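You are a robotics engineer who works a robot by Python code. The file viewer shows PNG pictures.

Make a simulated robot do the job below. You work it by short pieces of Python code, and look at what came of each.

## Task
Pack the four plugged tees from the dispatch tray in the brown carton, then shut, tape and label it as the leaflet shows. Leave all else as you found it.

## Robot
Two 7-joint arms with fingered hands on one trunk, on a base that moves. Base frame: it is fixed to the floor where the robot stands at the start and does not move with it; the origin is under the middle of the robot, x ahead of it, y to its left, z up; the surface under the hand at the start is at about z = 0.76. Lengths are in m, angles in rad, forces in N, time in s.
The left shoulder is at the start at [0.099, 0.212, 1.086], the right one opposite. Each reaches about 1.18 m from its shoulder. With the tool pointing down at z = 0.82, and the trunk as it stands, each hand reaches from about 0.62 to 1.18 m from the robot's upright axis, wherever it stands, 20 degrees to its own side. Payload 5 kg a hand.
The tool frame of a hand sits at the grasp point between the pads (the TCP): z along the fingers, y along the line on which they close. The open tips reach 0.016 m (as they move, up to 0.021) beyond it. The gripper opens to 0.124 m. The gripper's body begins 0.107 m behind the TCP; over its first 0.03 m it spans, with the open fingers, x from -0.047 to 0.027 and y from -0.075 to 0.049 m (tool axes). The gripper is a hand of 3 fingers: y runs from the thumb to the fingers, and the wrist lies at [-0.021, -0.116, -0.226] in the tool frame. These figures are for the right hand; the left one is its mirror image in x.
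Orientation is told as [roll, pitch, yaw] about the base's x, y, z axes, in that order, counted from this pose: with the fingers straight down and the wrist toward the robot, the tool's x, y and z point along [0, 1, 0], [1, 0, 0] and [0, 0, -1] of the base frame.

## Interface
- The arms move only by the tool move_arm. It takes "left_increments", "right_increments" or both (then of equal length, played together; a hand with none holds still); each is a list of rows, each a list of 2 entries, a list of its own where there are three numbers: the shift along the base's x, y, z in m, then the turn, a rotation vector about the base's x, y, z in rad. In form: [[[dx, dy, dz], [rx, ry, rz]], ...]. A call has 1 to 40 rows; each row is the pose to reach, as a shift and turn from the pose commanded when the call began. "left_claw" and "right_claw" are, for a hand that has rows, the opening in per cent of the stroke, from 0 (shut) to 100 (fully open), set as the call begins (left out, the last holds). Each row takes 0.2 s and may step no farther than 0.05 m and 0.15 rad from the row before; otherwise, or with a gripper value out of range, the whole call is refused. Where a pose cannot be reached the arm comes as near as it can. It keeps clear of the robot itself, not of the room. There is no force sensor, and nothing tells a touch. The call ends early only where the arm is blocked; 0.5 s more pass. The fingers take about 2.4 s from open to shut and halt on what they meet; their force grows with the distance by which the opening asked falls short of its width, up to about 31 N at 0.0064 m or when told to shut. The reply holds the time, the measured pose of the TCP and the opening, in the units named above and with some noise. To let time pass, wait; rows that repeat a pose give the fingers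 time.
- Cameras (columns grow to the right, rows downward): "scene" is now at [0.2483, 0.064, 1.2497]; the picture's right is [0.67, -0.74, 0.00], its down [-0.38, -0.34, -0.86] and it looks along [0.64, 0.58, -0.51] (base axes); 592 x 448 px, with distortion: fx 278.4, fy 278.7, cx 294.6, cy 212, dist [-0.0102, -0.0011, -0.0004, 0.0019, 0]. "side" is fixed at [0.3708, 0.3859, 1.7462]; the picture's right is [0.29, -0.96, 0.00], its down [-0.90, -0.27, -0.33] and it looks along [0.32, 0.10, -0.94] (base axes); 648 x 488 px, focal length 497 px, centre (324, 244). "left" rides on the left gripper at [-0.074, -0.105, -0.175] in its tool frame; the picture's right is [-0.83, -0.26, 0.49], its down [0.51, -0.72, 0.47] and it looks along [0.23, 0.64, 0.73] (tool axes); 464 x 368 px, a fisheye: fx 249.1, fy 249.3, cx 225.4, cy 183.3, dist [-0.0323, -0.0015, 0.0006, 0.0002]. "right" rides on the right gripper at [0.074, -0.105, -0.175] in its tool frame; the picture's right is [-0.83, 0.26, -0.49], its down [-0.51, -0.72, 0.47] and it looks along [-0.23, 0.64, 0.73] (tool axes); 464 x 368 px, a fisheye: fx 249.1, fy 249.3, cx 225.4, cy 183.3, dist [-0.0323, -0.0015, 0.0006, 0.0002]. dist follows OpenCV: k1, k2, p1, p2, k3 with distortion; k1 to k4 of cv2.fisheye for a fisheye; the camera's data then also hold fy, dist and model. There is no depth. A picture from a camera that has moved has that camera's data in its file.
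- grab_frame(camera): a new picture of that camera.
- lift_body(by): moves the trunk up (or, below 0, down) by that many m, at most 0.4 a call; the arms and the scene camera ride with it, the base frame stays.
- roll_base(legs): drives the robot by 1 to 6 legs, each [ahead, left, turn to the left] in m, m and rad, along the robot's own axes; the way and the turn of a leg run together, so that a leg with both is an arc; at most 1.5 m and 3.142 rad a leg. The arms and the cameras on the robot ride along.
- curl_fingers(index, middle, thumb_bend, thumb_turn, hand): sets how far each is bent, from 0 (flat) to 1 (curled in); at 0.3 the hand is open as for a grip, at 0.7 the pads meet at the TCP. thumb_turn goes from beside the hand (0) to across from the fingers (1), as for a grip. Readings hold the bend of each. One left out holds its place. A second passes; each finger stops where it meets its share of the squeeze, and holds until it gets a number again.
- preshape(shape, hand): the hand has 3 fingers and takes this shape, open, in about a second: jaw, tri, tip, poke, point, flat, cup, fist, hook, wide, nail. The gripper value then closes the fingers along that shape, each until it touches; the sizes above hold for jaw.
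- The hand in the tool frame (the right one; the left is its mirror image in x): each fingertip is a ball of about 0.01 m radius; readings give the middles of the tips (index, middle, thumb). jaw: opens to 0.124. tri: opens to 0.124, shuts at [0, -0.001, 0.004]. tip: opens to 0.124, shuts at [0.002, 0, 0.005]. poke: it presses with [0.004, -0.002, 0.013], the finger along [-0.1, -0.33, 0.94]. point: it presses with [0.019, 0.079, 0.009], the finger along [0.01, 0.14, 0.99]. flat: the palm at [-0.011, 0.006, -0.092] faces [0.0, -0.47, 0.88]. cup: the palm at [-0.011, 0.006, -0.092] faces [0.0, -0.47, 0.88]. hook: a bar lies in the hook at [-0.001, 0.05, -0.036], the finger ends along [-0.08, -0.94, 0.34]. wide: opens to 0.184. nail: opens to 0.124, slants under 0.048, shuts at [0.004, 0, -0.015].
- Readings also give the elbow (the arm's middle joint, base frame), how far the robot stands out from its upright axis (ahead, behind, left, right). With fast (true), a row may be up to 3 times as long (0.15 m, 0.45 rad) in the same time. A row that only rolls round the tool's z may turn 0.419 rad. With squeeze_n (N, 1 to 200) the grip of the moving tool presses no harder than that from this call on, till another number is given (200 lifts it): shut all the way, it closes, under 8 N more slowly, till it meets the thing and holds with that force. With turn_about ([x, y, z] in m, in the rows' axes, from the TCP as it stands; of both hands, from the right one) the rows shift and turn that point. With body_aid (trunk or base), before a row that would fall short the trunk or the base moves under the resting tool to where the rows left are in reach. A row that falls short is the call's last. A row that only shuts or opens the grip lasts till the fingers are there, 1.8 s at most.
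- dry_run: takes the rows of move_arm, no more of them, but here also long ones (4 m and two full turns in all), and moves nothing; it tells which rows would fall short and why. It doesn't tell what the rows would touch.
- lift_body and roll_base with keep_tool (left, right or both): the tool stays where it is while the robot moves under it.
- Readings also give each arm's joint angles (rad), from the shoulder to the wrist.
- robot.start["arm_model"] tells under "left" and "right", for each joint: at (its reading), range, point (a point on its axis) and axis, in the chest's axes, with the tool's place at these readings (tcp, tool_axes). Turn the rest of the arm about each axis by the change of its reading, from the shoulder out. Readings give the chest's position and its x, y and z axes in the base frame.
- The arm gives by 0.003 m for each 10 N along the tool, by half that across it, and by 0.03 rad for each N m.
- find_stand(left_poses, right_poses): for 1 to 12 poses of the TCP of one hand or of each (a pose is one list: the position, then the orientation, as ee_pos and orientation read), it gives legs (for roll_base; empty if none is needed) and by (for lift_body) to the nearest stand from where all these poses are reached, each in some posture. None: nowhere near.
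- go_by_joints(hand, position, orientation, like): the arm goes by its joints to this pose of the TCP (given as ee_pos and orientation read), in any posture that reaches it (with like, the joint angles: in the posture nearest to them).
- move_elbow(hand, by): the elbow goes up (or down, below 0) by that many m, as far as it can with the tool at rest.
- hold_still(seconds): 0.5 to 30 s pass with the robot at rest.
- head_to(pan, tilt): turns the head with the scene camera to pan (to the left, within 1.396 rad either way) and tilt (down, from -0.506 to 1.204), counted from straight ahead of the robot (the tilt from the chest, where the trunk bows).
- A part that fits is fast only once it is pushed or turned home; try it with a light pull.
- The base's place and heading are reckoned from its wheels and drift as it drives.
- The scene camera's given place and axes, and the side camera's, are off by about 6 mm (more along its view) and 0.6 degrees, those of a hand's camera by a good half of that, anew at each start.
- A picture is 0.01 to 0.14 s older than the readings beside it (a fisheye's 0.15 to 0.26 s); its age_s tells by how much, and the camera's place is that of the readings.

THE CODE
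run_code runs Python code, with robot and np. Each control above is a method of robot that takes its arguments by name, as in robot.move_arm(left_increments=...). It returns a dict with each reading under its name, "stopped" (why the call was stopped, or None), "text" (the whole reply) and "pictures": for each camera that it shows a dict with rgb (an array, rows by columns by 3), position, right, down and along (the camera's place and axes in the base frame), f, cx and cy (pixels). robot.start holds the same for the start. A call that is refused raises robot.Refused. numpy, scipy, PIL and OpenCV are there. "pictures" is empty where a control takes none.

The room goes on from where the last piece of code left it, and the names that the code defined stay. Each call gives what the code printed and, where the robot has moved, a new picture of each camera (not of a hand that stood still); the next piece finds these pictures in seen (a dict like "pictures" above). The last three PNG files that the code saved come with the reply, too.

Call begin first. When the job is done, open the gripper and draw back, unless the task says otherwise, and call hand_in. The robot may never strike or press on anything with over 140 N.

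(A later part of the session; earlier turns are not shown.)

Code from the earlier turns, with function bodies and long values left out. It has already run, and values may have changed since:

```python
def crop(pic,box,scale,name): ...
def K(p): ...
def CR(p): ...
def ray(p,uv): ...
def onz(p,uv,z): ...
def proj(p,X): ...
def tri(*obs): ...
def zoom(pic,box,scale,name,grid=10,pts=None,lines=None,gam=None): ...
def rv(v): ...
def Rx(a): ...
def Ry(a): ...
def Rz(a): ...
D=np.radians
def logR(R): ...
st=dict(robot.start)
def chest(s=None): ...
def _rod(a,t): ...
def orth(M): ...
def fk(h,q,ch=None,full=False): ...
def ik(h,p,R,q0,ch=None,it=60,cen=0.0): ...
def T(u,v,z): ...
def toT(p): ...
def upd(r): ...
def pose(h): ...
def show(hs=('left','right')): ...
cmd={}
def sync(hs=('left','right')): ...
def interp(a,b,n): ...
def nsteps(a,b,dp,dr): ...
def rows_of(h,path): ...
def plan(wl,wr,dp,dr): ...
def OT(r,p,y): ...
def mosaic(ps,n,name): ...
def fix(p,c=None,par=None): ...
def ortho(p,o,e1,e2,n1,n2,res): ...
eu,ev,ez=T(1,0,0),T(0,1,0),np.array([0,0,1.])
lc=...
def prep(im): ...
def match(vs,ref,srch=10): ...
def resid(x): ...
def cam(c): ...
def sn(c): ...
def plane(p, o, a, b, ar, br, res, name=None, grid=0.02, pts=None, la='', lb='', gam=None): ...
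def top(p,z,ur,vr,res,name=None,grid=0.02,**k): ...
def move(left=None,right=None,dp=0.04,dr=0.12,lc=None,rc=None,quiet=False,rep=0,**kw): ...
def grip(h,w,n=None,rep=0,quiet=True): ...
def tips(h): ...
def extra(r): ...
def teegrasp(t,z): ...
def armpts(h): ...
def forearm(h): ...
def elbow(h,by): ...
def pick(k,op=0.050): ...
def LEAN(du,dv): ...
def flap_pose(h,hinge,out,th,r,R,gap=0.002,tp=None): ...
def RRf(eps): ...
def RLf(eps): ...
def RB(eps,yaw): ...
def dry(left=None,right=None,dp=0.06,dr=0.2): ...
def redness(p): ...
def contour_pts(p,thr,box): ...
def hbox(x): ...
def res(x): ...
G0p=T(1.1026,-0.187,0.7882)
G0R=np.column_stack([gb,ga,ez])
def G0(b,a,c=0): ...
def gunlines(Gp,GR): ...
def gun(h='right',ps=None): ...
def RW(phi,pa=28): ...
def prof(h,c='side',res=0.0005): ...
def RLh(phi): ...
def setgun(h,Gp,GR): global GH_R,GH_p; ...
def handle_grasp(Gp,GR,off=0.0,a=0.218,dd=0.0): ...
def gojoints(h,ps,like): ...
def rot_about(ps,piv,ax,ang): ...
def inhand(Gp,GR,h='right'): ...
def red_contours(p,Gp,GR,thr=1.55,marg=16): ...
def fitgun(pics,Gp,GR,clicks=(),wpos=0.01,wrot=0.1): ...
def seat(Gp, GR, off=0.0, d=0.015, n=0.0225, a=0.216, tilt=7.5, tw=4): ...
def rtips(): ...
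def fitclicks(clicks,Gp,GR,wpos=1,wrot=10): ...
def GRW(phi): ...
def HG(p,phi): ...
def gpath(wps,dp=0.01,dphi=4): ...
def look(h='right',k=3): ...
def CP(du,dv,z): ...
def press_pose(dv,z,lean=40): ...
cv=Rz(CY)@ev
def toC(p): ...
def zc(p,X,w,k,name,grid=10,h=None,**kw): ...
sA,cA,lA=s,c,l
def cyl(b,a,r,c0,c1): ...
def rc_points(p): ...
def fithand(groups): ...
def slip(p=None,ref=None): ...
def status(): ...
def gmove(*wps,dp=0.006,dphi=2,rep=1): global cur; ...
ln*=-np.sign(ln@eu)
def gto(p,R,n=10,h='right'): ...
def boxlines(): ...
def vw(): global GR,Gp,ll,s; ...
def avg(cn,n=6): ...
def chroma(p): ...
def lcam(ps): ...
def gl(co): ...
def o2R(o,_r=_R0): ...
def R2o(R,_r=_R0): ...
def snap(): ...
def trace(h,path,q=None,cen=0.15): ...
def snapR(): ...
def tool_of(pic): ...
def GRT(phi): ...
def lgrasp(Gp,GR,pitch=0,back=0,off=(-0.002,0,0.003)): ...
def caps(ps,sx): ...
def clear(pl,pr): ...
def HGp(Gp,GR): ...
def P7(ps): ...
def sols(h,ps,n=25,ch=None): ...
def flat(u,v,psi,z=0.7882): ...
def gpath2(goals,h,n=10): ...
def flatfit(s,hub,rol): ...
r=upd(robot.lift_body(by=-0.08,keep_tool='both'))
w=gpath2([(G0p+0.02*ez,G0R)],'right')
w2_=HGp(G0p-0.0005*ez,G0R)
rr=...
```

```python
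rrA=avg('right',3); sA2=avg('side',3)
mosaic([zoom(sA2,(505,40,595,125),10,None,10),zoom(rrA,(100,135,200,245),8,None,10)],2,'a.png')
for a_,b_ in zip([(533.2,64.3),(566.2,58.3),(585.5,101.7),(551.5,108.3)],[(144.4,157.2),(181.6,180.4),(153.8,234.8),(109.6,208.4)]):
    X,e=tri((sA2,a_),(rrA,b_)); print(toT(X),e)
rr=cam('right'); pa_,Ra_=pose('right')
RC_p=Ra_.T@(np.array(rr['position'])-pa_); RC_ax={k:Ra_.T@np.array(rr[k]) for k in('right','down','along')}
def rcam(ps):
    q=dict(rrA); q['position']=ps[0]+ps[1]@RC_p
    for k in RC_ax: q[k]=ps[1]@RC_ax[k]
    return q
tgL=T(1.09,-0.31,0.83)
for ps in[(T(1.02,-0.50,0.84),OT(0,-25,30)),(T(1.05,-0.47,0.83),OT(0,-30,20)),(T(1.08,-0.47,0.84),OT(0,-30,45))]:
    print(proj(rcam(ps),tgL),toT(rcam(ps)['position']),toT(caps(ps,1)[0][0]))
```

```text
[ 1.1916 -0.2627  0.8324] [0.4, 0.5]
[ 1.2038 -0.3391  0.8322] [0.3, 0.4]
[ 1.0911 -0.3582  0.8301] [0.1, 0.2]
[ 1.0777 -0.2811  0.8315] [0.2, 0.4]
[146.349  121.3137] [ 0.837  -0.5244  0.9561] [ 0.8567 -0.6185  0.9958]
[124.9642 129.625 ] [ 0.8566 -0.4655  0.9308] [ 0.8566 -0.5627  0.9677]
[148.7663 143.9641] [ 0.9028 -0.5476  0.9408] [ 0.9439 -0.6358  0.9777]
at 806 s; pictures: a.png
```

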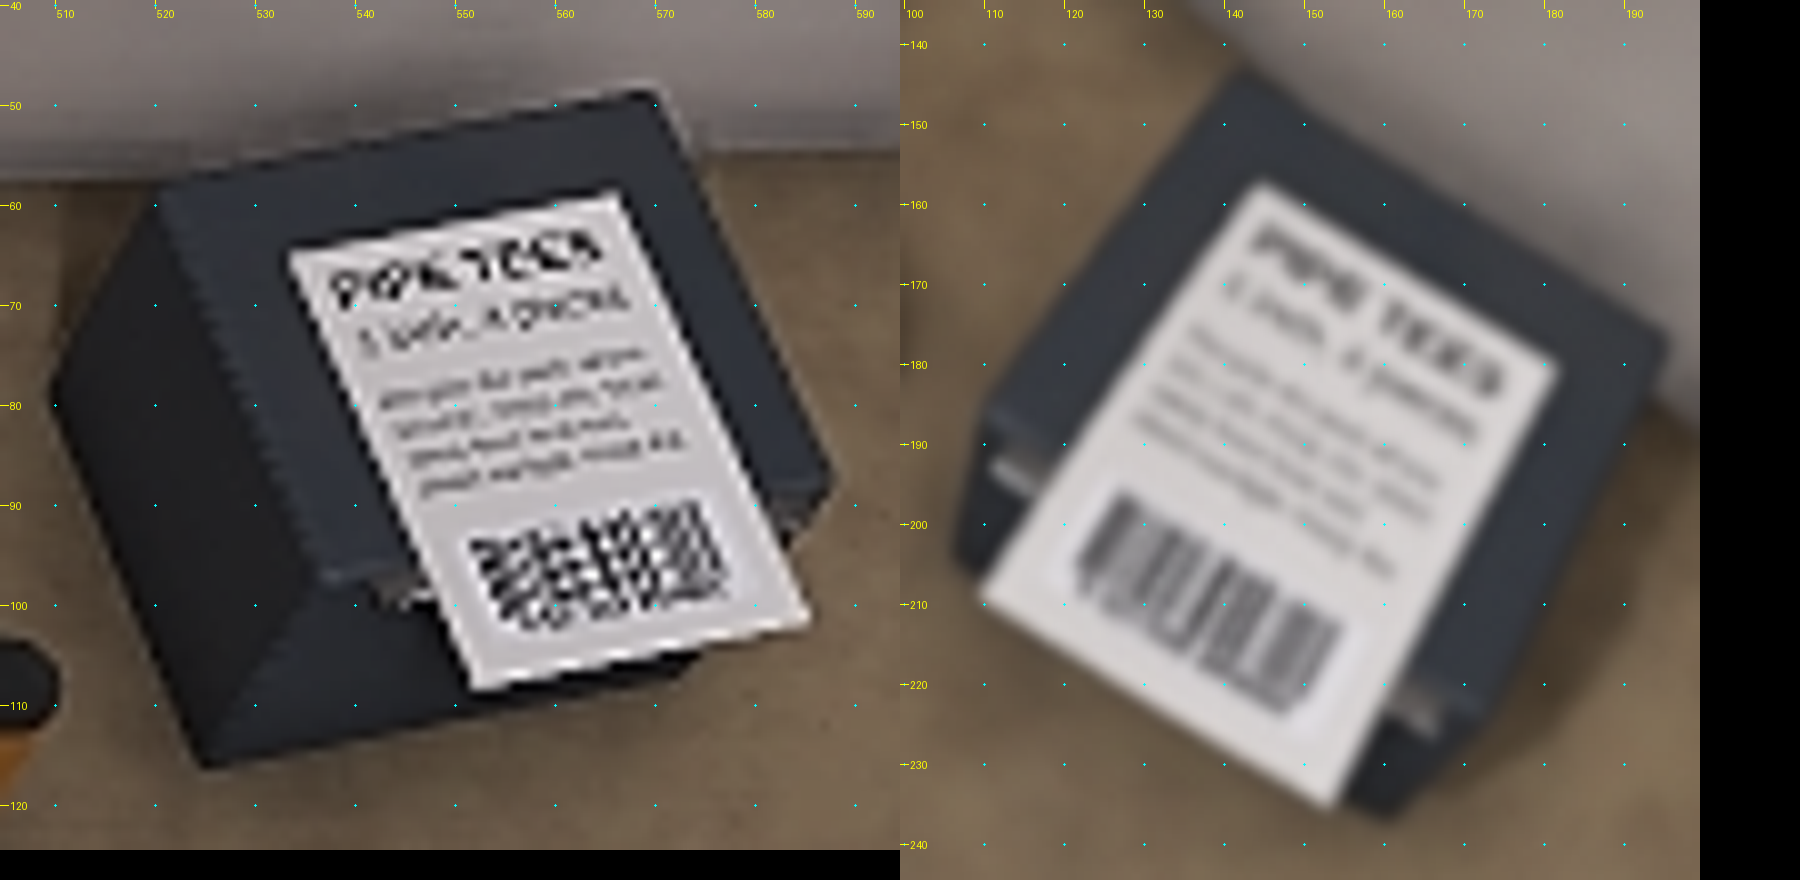

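```python
LBc=[T(1.1916,-0.2627,0.8315),T(1.2038,-0.3391,0.8315),T(1.0911,-0.3582,0.8315),T(1.0777,-0.2811,0.8315)]
lu=(LBc[0]+LBc[1]-LBc[2]-LBc[3]); lu/=np.linalg.norm(lu); lv=np.cross(ez,lu); LN0=(LBc[2]+LBc[3])/2
print(toT(lu),toT(LN0))
toL=lambda X:np.array([(X-LN0)@lu,(X-LN0)@lv,X[2]])
for a_,b_ in[((536.5,97),(110,186)),((587.7,87.3),(173.3,223.7)),((520.5,58.3),(142.5,142.5)),((570,48.3),(195.5,176.5)),((524.7,116.3),(106.5,204.5)),((544.5,100.3),(110.8,192.8))]:
    X,e=tri((sA2,a_),(rrA,b_)); print(toL(X).round(4),e)
def RFL(zdir,tilt=0):
    z=np.cos(D(tilt))*zdir-np.sin(D(tilt))*ez; y=-np.cos(D(tilt))*ez-np.sin(D(tilt))*zdir
    return np.column_stack([np.cross(y,z),y,z])
pick_=(LN0+0.005*lu,RFL(lu)); print('pick'); o1=sols('right',pick_)
place_=(CP(-0.047,-0.04,0.92),RFL(cv,28)); print('place'); o2=sols('right',place_)
```

```text
[0.9866 0.1633 0.    ] [ 1.0844 -0.3196  0.8315]
[0.0344 0.0589 0.8287] [0.6, 0.8]
[ 0.0349 -0.0593  0.8282] [0.2, 0.3]
[0.1404 0.0581 0.8299] [0.4, 0.5]
[ 0.1393 -0.0579  0.8311] [0.3, 0.3]
[0.0335 0.058  0.7573] [0.2, 0.3]
[0.0197 0.0499 0.8367] [0.1, 0.0]
pick
  q [ 1.14 -0.2   0.49  1.43  0.1  -1.15  2.46] elb [ 0.48 -0.15  0.84] wr [ 0.86 -0.33  0.95]
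  q [ 1.87  0.81 -1.78  1.43  0.56 -0.49 -1.99] elb [ 0.52 -0.55  1.12] wr [ 0.86 -0.33  0.95]
  q [ 1.48  0.78 -1.15  1.43  0.62 -0.66 -2.45] elb [ 0.48 -0.54  1.01] wr [ 0.86 -0.33  0.95]
  q [-1.09  2.38  1.06  1.43 -2.69  0.42  1.45] elb [ 0.54 -0.54  1.17] wr [ 0.86 -0.33  0.95]
  q [ 2.19 -0.38  2.33  1.43 -0.55 -0.85  1.16] elb [ 0.63 -0.08  1.22] wr [ 0.86 -0.33  0.95]
  q [ 1.33  0.72 -0.91  1.43 -2.54  0.74  0.53] elb [ 0.46 -0.52  0.96] wr [ 0.86 -0.33  0.95]
  q [-0.95  2.45  0.81  1.43  0.28 -0.37 -1.35] elb [ 0.56 -0.51  1.22] wr [ 0.86 -0.33  0.95]
  q [ 2.19 -0.38  2.33  1.43  2.59  0.85 -1.98] elb [ 0.63 -0.08  1.22] wr [ 0.86 -0.33  0.95]
place
  q [ 1.78  0.58 -1.34  1.89 -1.69  1.28 -0.26] elb [ 0.58 -0.46  1.08] wr [ 0.74 -0.05  1.13]
  q [-1.13  2.55  1.51  1.89 -1.56  1.06 -0.25] elb [ 0.59 -0.47  1.17] wr [ 0.74 -0.06  1.13]
  q [-1.13  2.55  1.51  1.89  1.58 -1.06  2.89] elb [ 0.59 -0.47  1.17] wr [ 0.74 -0.06  1.13]
  q [ 2.28  0.54 -1.96  1.89 -1.38  0.82 -0.28] elb [ 0.6  -0.45  1.27] wr [ 0.74 -0.05  1.13]
at 806 s; pictures: none, as the robot has not moved
```

```python
ex=(lc[1]-lc[0]); ex/=np.linalg.norm(ex); ey=np.cross(ex,ln); ey*=-np.sign(ey[2])
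la=avg('left',4)
ims_=[plane(p,lc[0],ex,ey,(0.0,0.43),(0.0,0.31),0.00045,None,grid=0.05) for p in(la,sA2)]
mosaic(ims_,2,'a.png')
ims_=[plane(p,lc[0],ex,ey,(0.25,0.39),(0.21,0.31),0.0002,None,grid=0.01) for p in(la,sA)]
mosaic(ims_,2,'b.png')
```

```text
at 806 s; pictures: a.png, b.png
```

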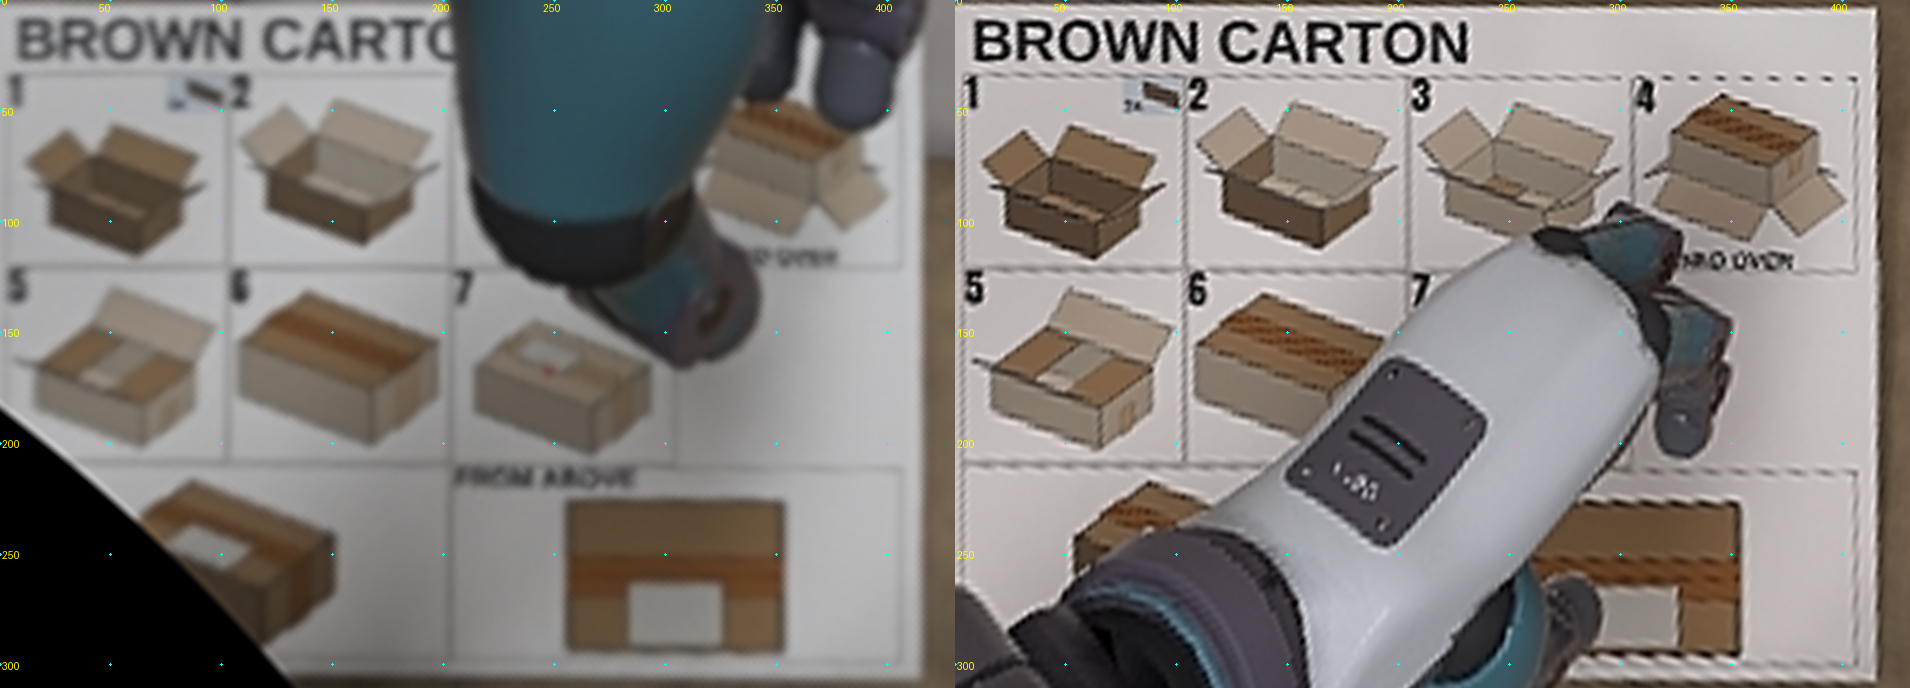

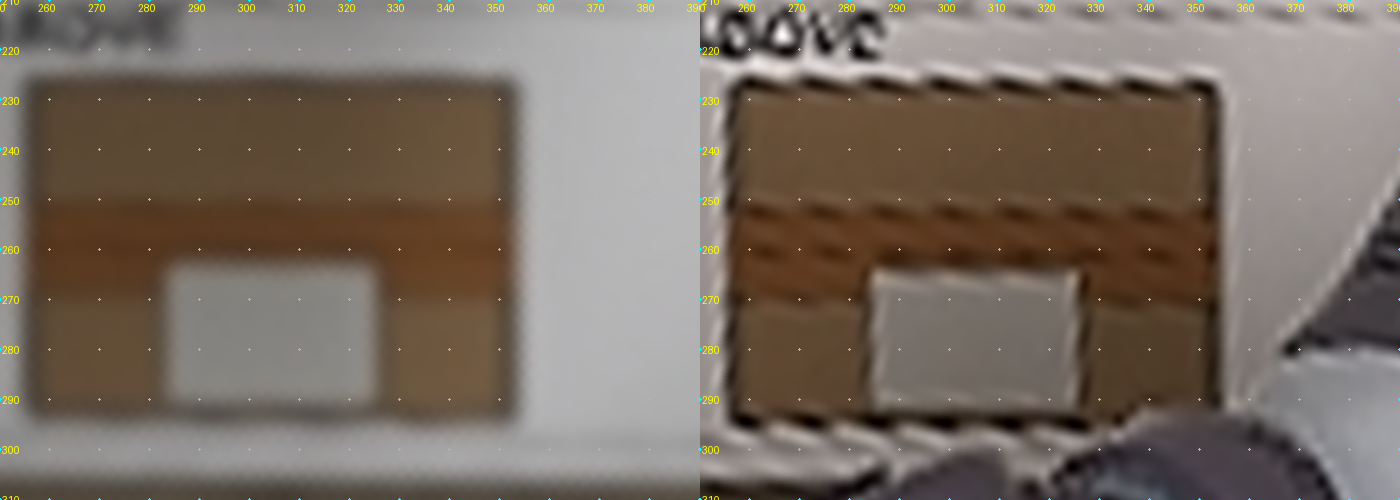

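```python
r=upd(robot.preshape(shape='jaw',hand='right')); sync(['right'])
move(right=(T(0.88,-0.42,1.13),OT(0,-20,10)),rc=22,rep=1); forearm('right'); print(st['right_fingertips'])
pre0=(T(0.96,-0.34,1.02),RFL(lu,12))
q_,e1_,e2_=ik('right',pre0[0],pre0[1],np.array([1.4,0.75,-1.0,1.6,-2.4,0.74,0.5]),cen=0.05); print(q_.round(2),e1_,e2_)
gojoints('right',pre0,q_)
```

```text
right T [ 0.8799 -0.4181  1.1273] o [ -0.1 -20.1  10.1] w 0.0311 q [ 1.88  1.31 -1.11  1.93  1.17 -0.93  0.52] elb [ 0.327 -0.684  1.183]
   err {'right': ([-0.0001, 0.0019, -0.0027], [-0.001, -0.001, 0.002])}
right elbow [ 0.328 -0.682  1.186] bulge [ 0.545 -0.578  1.251] wrist [ 0.701 -0.472  1.301]
[[0.0089, 0.0219, 0.0048], [-0.0153, 0.0231, 0.004], [-0.0002, -0.0268, 0.003]]
[ 1.61  1.03 -1.    1.89 -2.16  1.19  0.63] 1.3638352779971083e-08 9.915802721606382e-08
None []
right T [ 0.96   -0.3402  1.0202] o [  -1.1   78.  -171.6] w 0.0263 q [ 1.62  1.03 -1.    1.89 -2.16  1.19  0.63] elb [ 0.424 -0.622  1.094]
right elbow [ 0.424 -0.624  1.093] bulge [ 0.624 -0.483  1.14 ] wrist [ 0.762 -0.352  1.182]
at 815 s; pictures: scene, right, side
```

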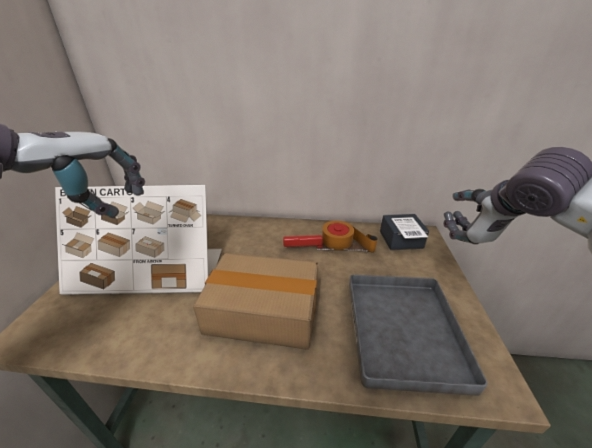

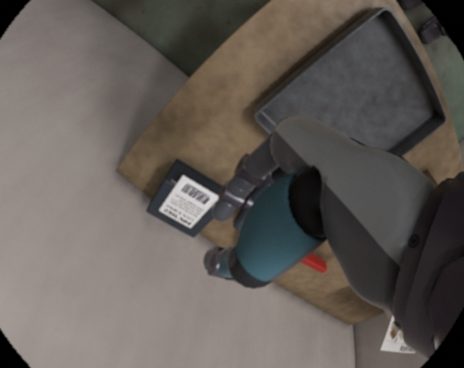

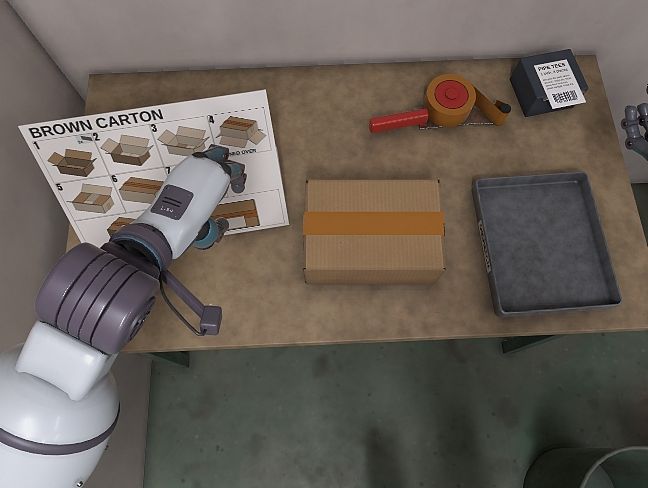

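```python
def lablines(C=None):
    C=LBc if C is None else C; return [list(C)+[C[0]]]
p1=(LN0-0.026*lu+0.055*ez,RFL(lu,12)); p2=(LN0-0.026*lu+0.002*ez,RFL(lu,12)); p3=(LN0+0.006*lu+0.001*ez,RFL(lu,4))
if dry(right=[p1,p2,p3]):
    move(right=p1,rep=2); forearm('right')
    rr=cam('right'); s=cam('side'); c=cam('scene')
    zoom(rr,(60,60,400,368),3.2,'a.png',50,gam=0.7,lines=lablines(),pts=tips('right'))
    zoom(c,(370,190,500,310),8,'b.png',10,gam=0.7,lines=lablines(),pts=tips('right'))
    print([toL(t).round(4) for t in tips('right')])
```

```text
['every row is in reach']
right T [ 1.0597 -0.3239  0.887 ] o [   1.3   77.9 -169.5] w 0.0263 q [ 1.53  0.82 -1.05  1.55 -2.28  1.    0.52] elb [ 0.479 -0.556  1.027]
   err {'right': ([0.001, -0.0, 0.0005], [-0.005, 0.001, -0.002])}
right elbow [ 0.479 -0.558  1.03 ] bulge [ 0.701 -0.445  1.035] wrist [ 0.861 -0.335  1.048]
[array([-0.0248, -0.008 ,  0.8628]), array([-0.0258,  0.0145,  0.8639]), array([-0.0169,  0.    ,  0.91  ])]
at 817 s; pictures: scene, right, side, a.png, b.png
```

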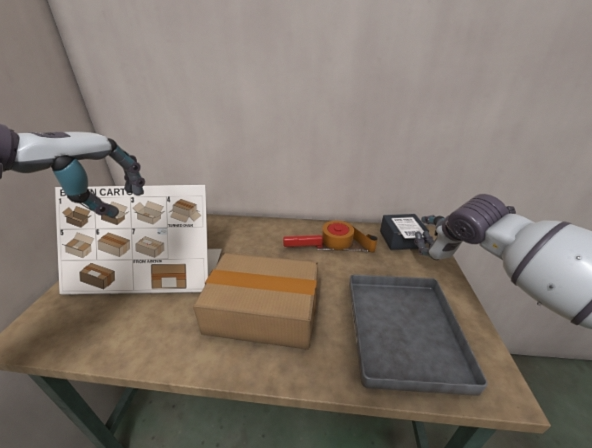

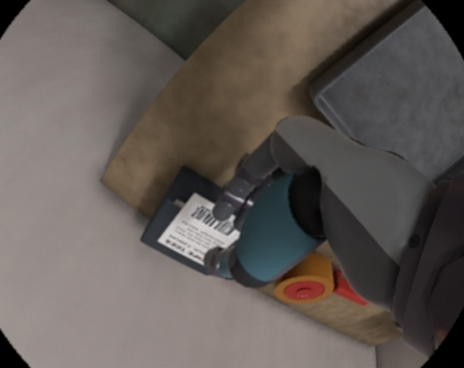

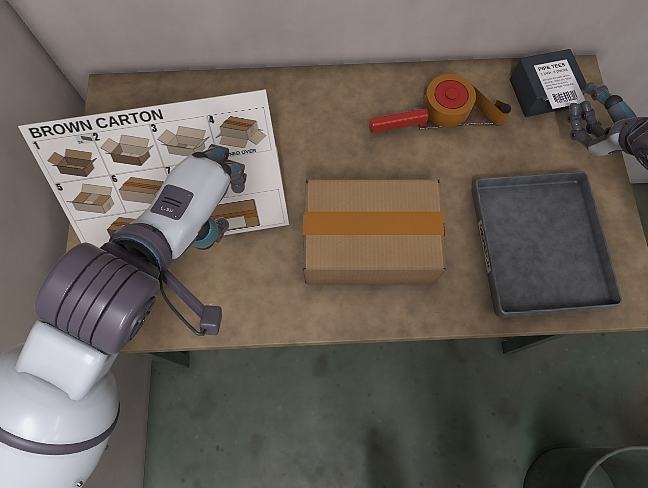

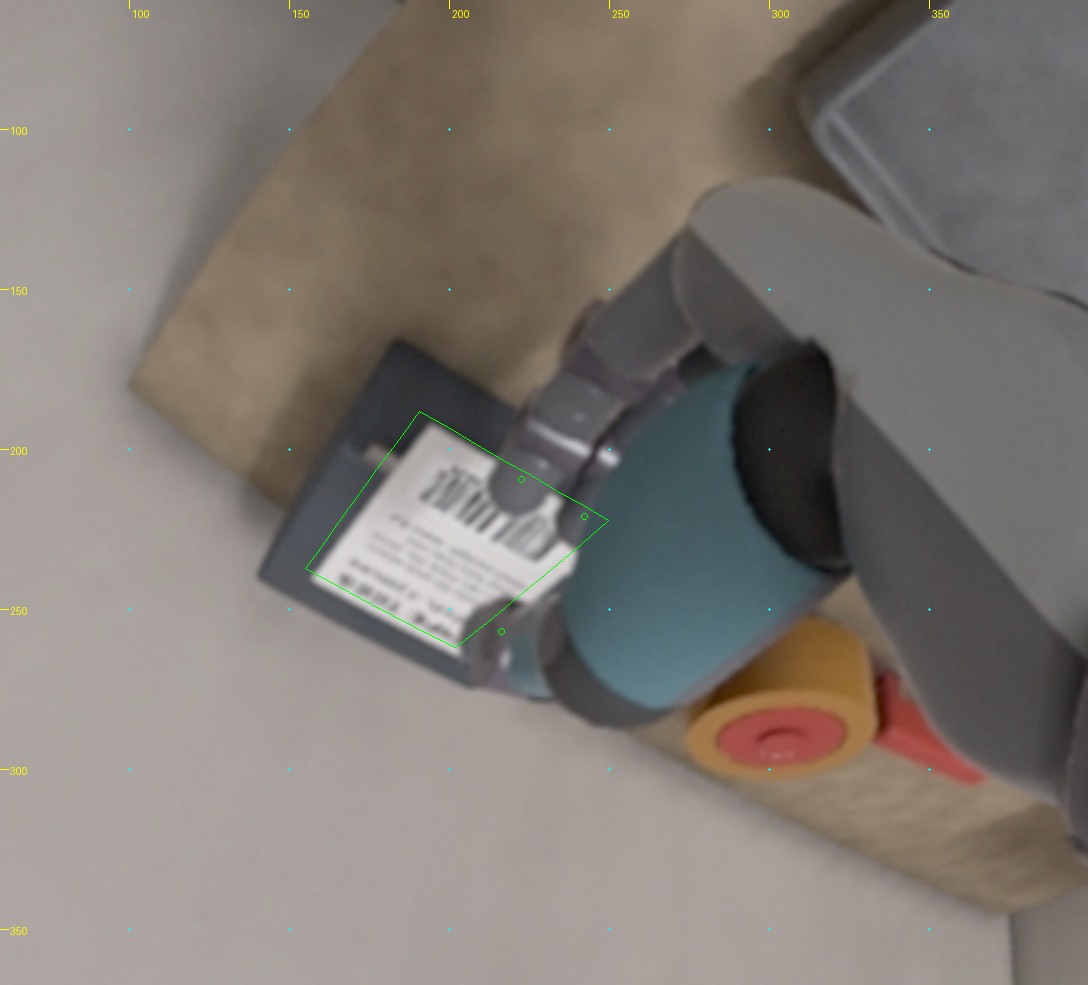

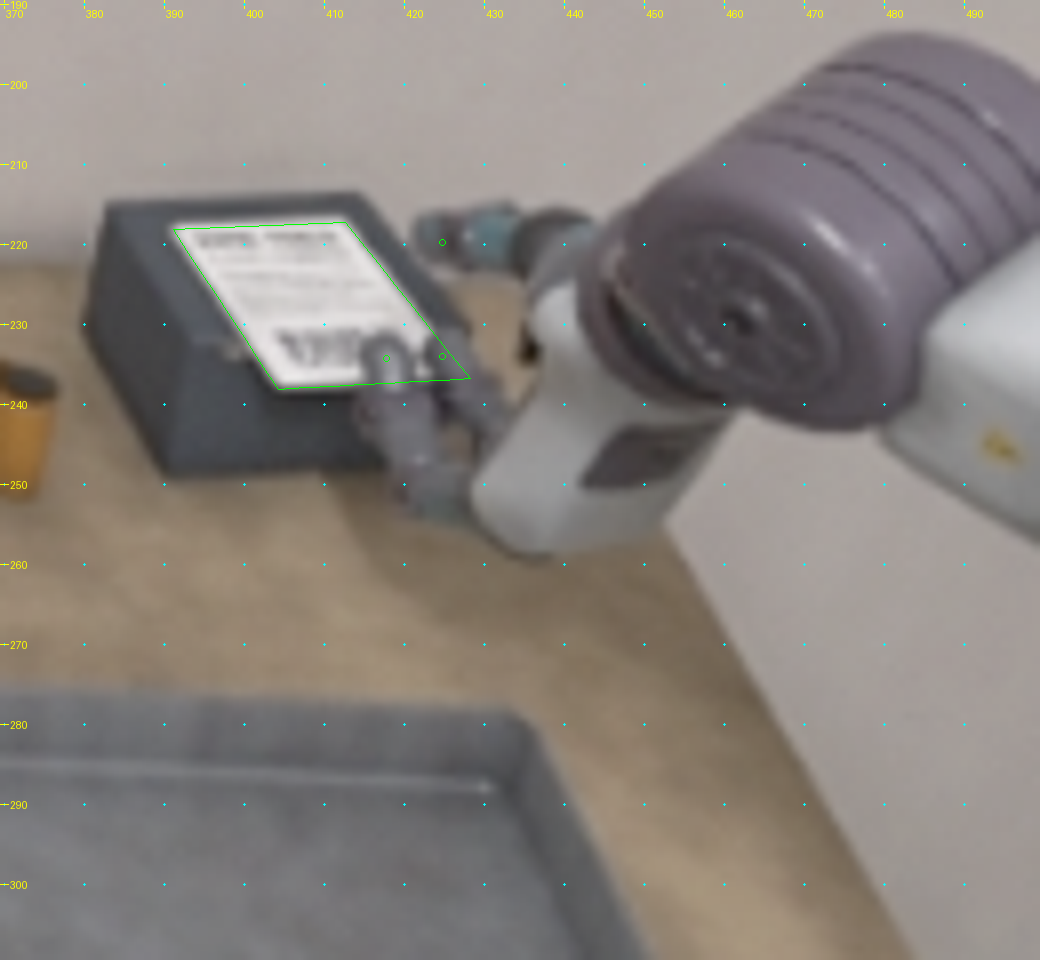

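```python
def avgp(cn,n=4):
    ps=[cam(cn) for _ in range(n)]; p=dict(ps[-1]); p['rgb']=np.mean([q['rgb'].astype(float) for q in ps],0).astype(np.uint8)
    p['position']=np.mean([q['position'] for q in ps],0)
    M=np.mean([np.column_stack([q[k] for k in('right','down','along')]) for q in ps],0); U_,_,V_=np.linalg.svd(M); M=U_@V_
    p['right'],p['down'],p['along']=M.T; return p
rrB=avgp('right',5)
for a_,b_ in[((585.5,101.7),(193.8,191.5)),((566.2,58.3),(156.5,240.7))]:
    X,e=tri((sA2,a_),(rrB,b_)); print(toL(X).round(4),e)
move(right=(LN0-0.026*lu+0.025*ez,RFL(lu,12)),dp=0.01,quiet=True)
move(right=(LN0-0.026*lu+0.004*ez,RFL(lu,12)),dp=0.005,rep=2); forearm('right')
rr=avgp('right',3); c=cam('scene'); s=cam('side')
zoom(rr,(100,60,400,330),3.6,'a.png',50,gam=0.7,lines=lablines(),pts=tips('right'))
zoom(c,(370,190,500,310),8,'b.png',10,gam=0.7,lines=lablines(),pts=tips('right'))
zoom(s,(520,70,648,200),8,'c.png',10,gam=0.7,lines=lablines(),pts=tips('right'))
print([toL(t).round(4) for t in tips('right')])
```

```text
[-0.0022 -0.0349  0.8362] [0.2, 0.3]
[ 0.1119 -0.0352  0.8373] [0.0, 0.0]
right T [ 1.0586 -0.3218  0.8378] o [   1.1   77.9 -169.6] w 0.0263 q [ 1.48  0.8  -1.08  1.51 -2.33  0.93  0.54] elb [ 0.474 -0.55   1.01 ]
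   err {'right': ([-0.0002, 0.0021, 0.0023], [-0.004, 0.002, -0.001])}
right elbow [ 0.474 -0.552  1.012] bulge [ 0.697 -0.442  0.998] wrist [ 0.86  -0.334  0.998]
[array([-0.0256, -0.0057,  0.8135]), array([-0.0266,  0.0168,  0.8147]), array([-0.0177,  0.0023,  0.8608])]
at 819 s; pictures: scene, right, side, a.png, b.png, c.png
```

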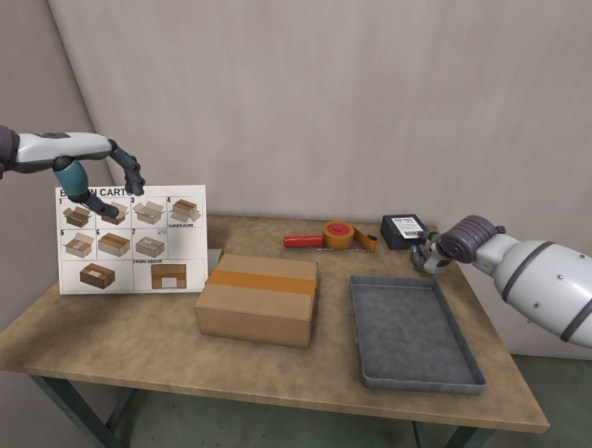

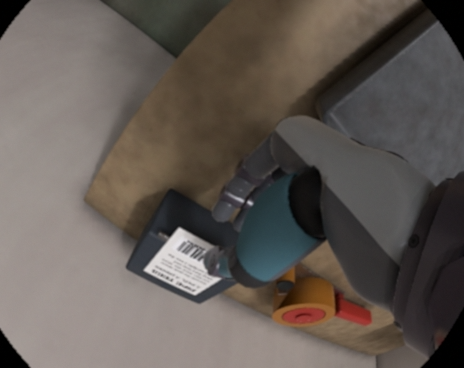

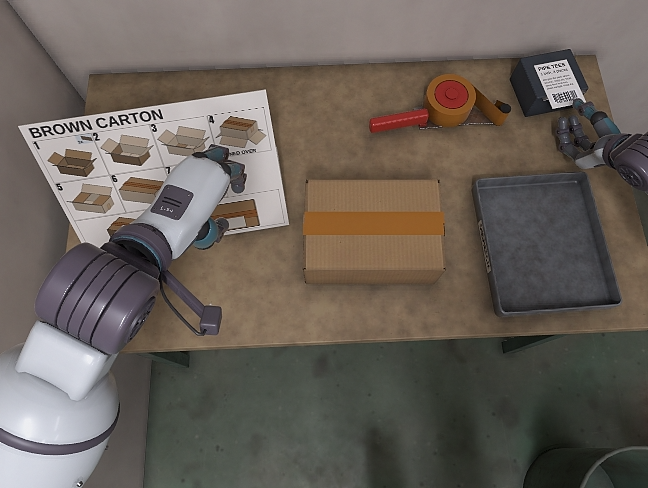

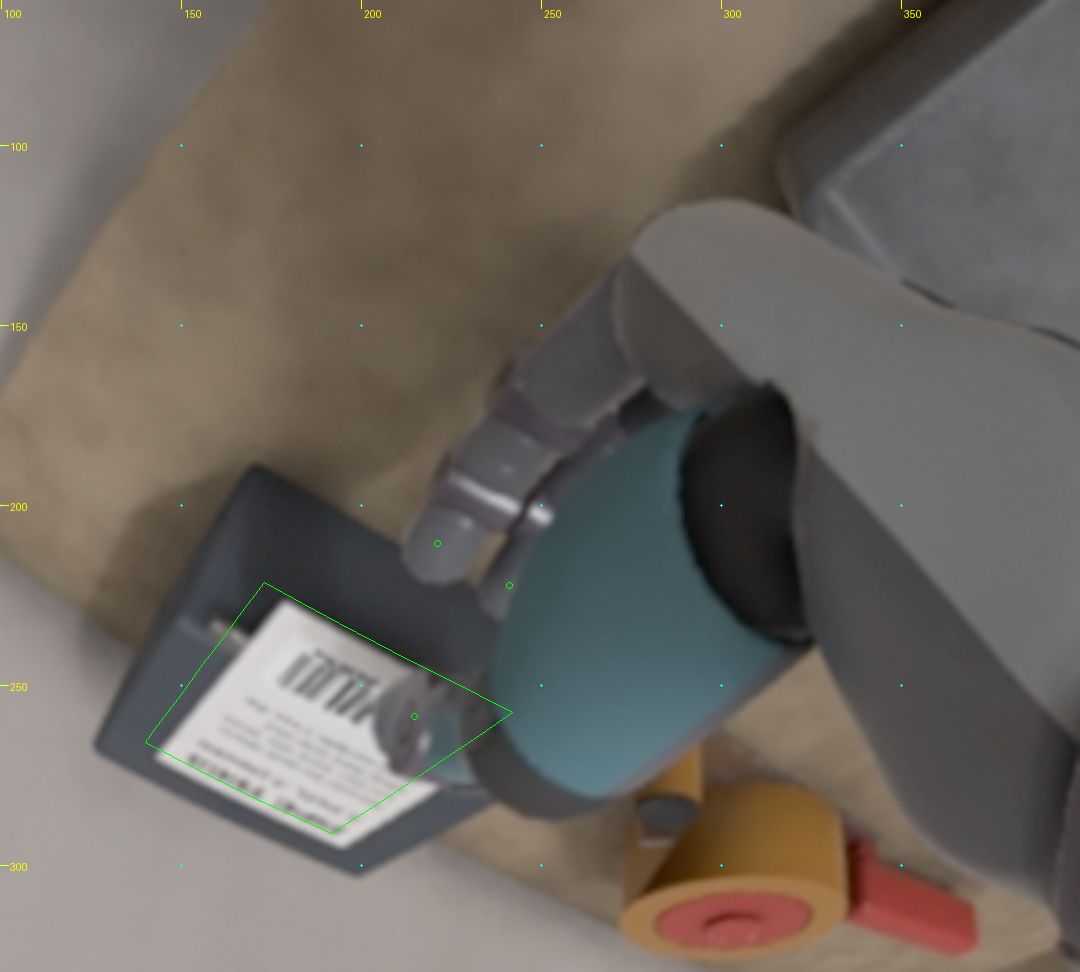

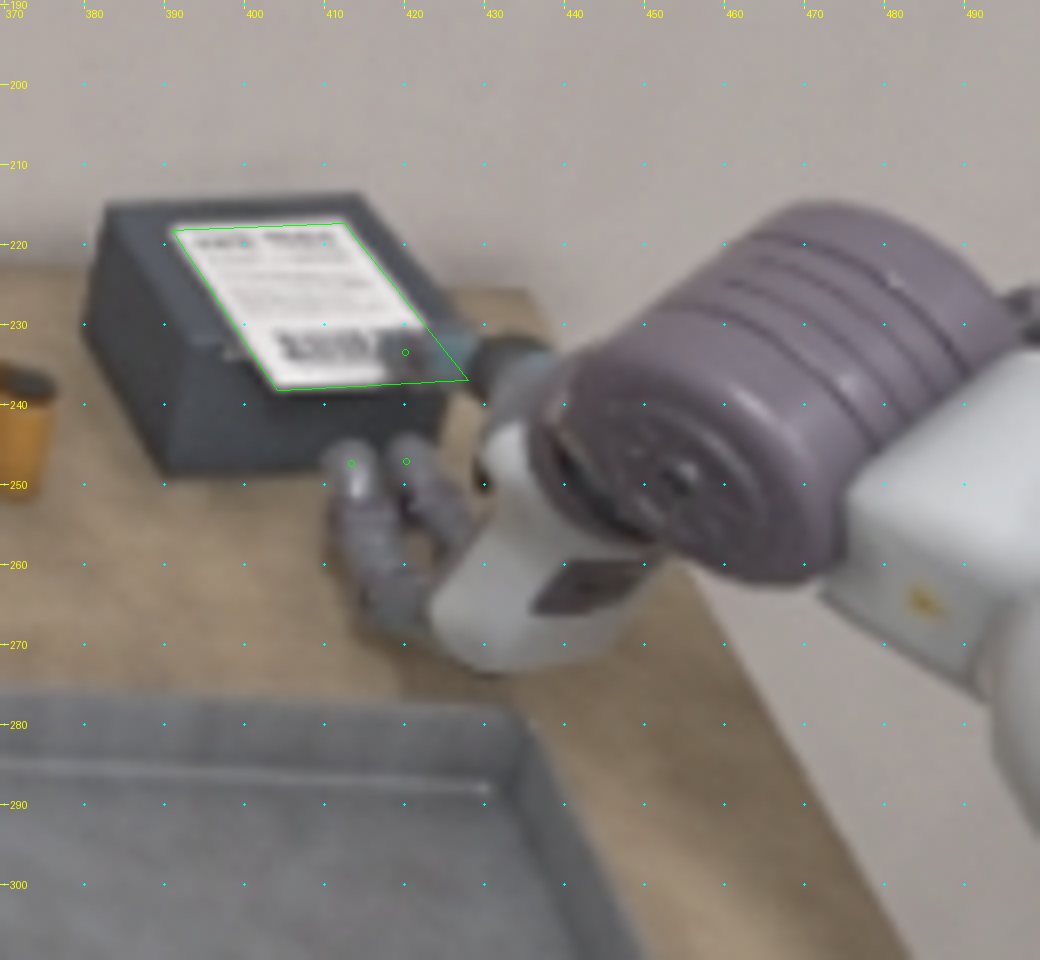

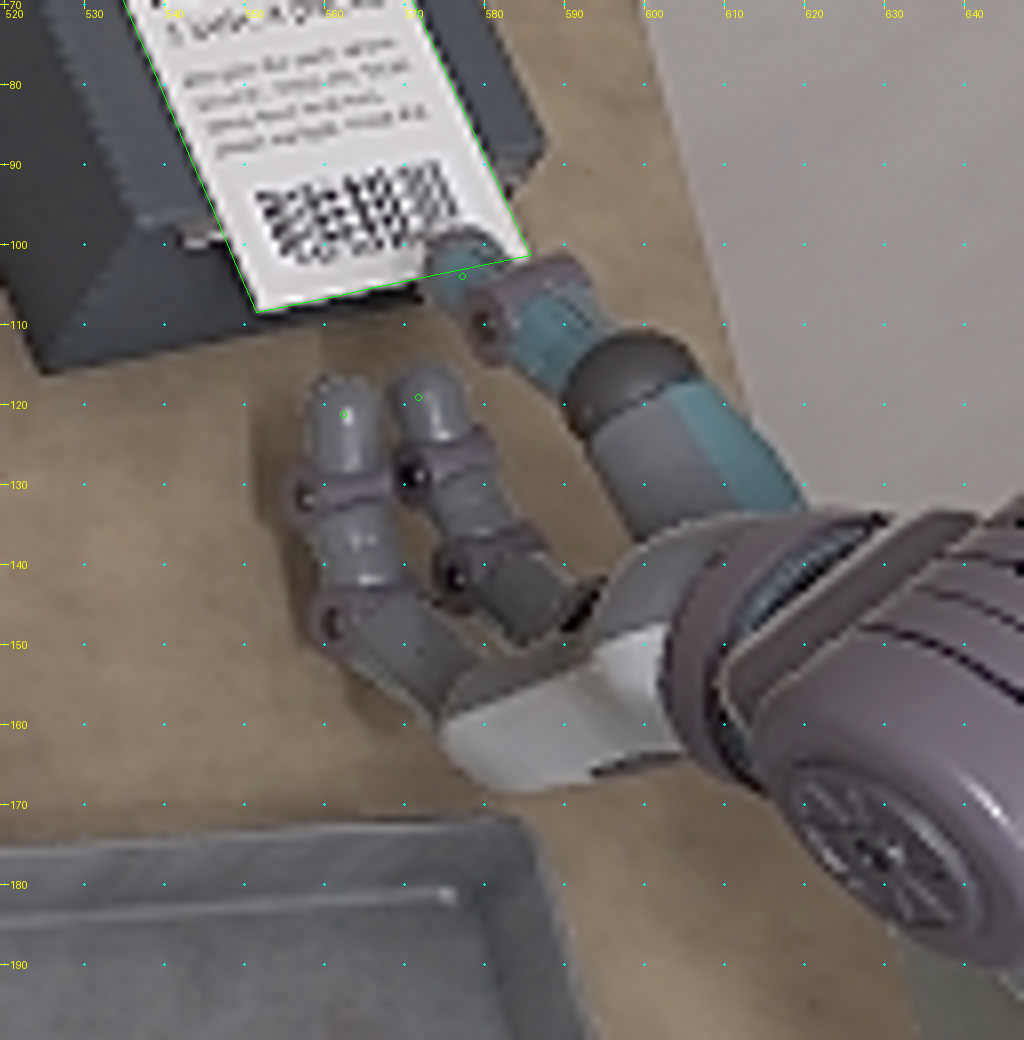

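```python
sh=-0.002*lu+0.0035*lv+0.0045*ez
LBc=[X+sh for X in LBc]; LN0=LN0+sh
p3=(LN0+0.006*lu-0.002*lv,RFL(lu,4))
move(right=[(LN0-0.008*lu-0.002*lv,RFL(lu,8)),p3],dp=0.005,dr=0.03,rep=2); forearm('right')
rr=avgp('right',3); c=cam('scene'); s=cam('side')
zoom(rr,(100,120,330,330),4.6,'a.png',50,gam=0.7,lines=lablines(),pts=tips('right'))
zoom(s,(520,50,648,180),8,'c.png',10,gam=0.7,lines=lablines(),pts=tips('right'))
print([toL(t).round(4) for t in tips('right')])
```

```text
right T [ 1.0881 -0.3166  0.8362] o [   6.    85.9 -164.5] w 0.0263 q [ 1.44  0.76 -1.05  1.45 -2.45  0.78  0.57] elb [ 0.477 -0.539  0.993]
   err {'right': ([-0.0, 0.0009, 0.0002], [-0.008, 0.0, 0.002])}
right elbow [ 0.477 -0.537  0.993] bulge [ 0.703 -0.434  0.972] wrist [ 0.869 -0.33   0.968]
[array([ 0.0097, -0.009 ,  0.8122]), array([0.0086, 0.0135, 0.8132]), array([ 0.011 , -0.0008,  0.8601])]
at 821 s; pictures: scene, right, side, a.png, c.png
```

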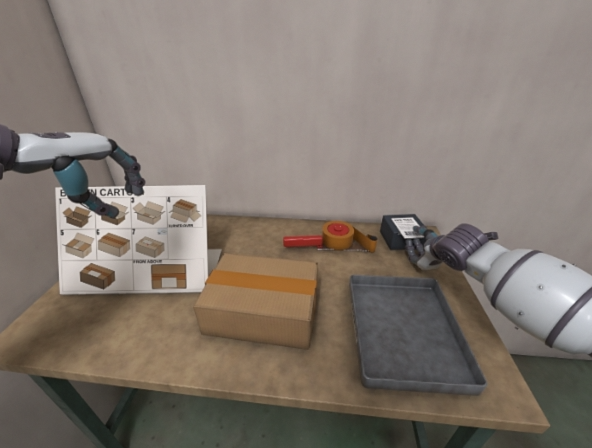

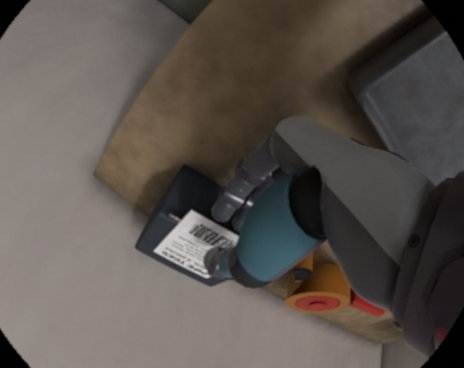

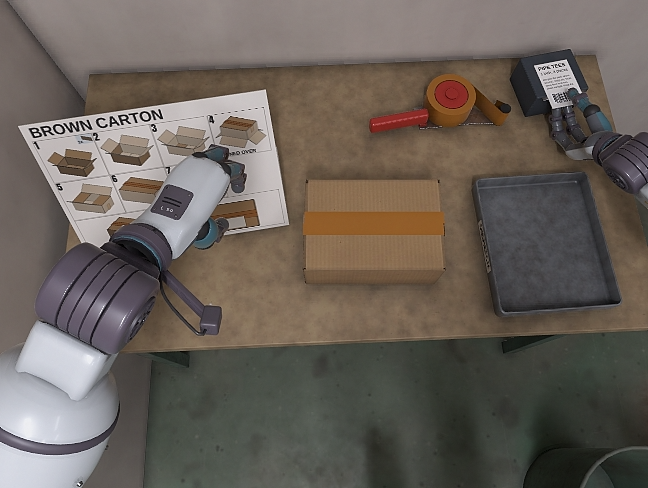

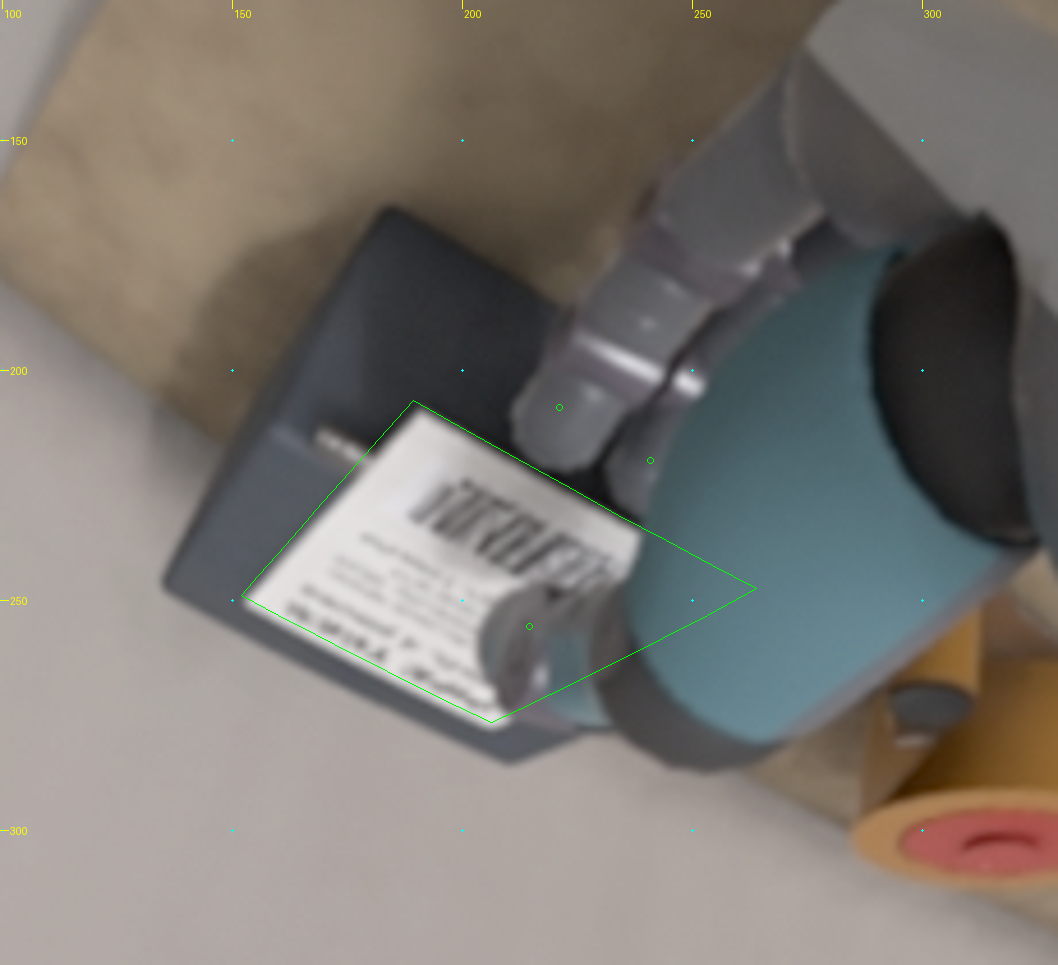

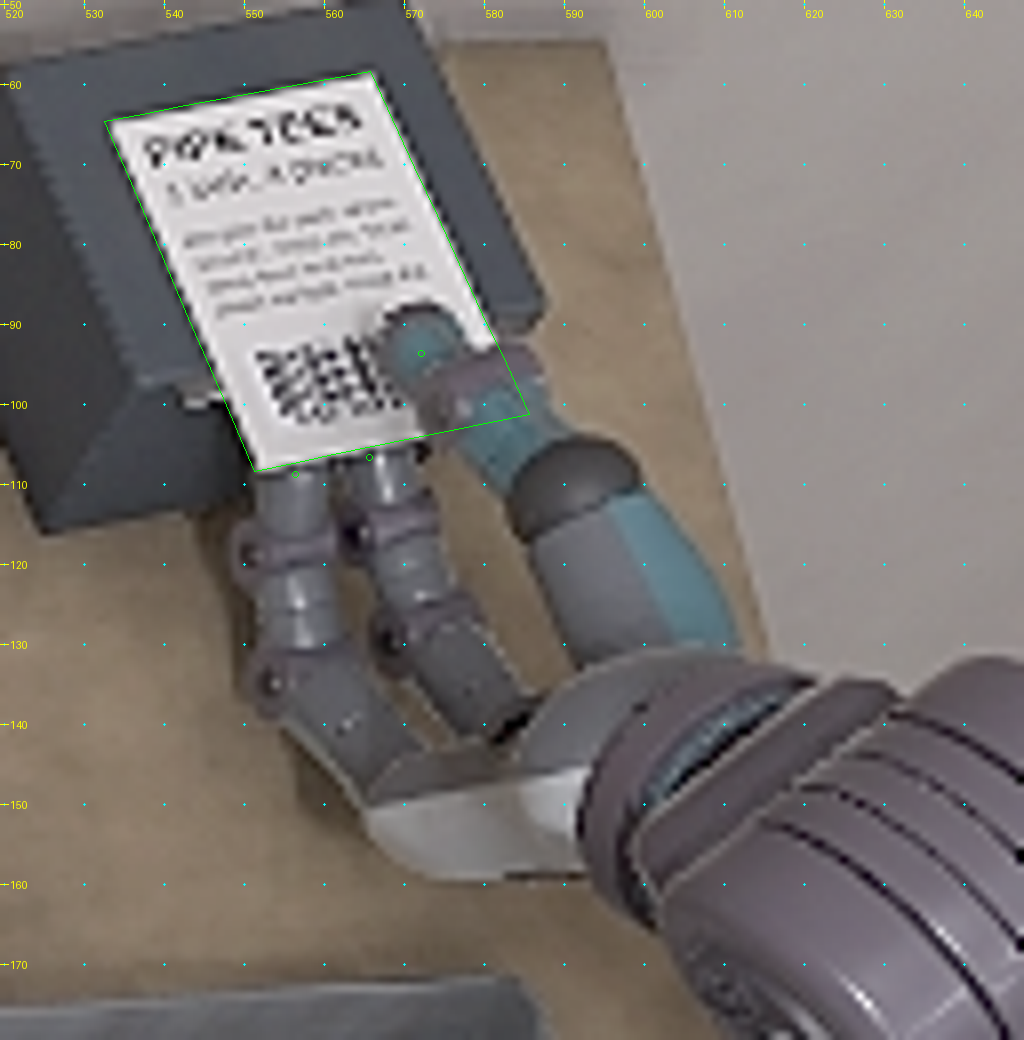

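```python
p3=(LN0+0.008*lu-0.002*lv+0.001*ez,RFL(lu,3))
move(right=p3,dp=0.005,dr=0.03,rep=1,quiet=True)
move(right=p3,rc=0,rep=4,squeeze_n=12); print(st['right_fingertips'],st['right_bend'])
rr=avgp('right',3); c=cam('scene'); s=cam('side')
zoom(rr,(100,120,330,330),4.6,'a.png',50,gam=0.7,lines=lablines(),pts=tips('right'))
zoom(s,(500,30,648,180),7,'c.png',10,gam=0.7,lines=lablines(),pts=tips('right'))
print([toL(t).round(4) for t in tips('right')])
```

```text
right T [ 1.0899 -0.3153  0.836 ] o [   0.1   87.  -170.3] w 0.0 q [ 1.44  0.76 -1.04  1.44 -2.46  0.76  0.58] elb [ 0.477 -0.537  0.989]
   err {'right': ([-0.0002, 0.0019, -0.001], [-0.0, 0.0, 0.005])}
[[0.0085, 0.0068, 0.0037], [-0.0158, 0.0051, 0.0055], [-0.0002, -0.0106, 0.0034]] [0.71, 0.71, 0.7, 1.0]
[array([ 0.0115, -0.0086,  0.829 ]), array([0.0133, 0.0157, 0.8306]), array([0.0121, 0.0001, 0.8464])]
at 824 s; pictures: scene, right, side, a.png, c.png
```

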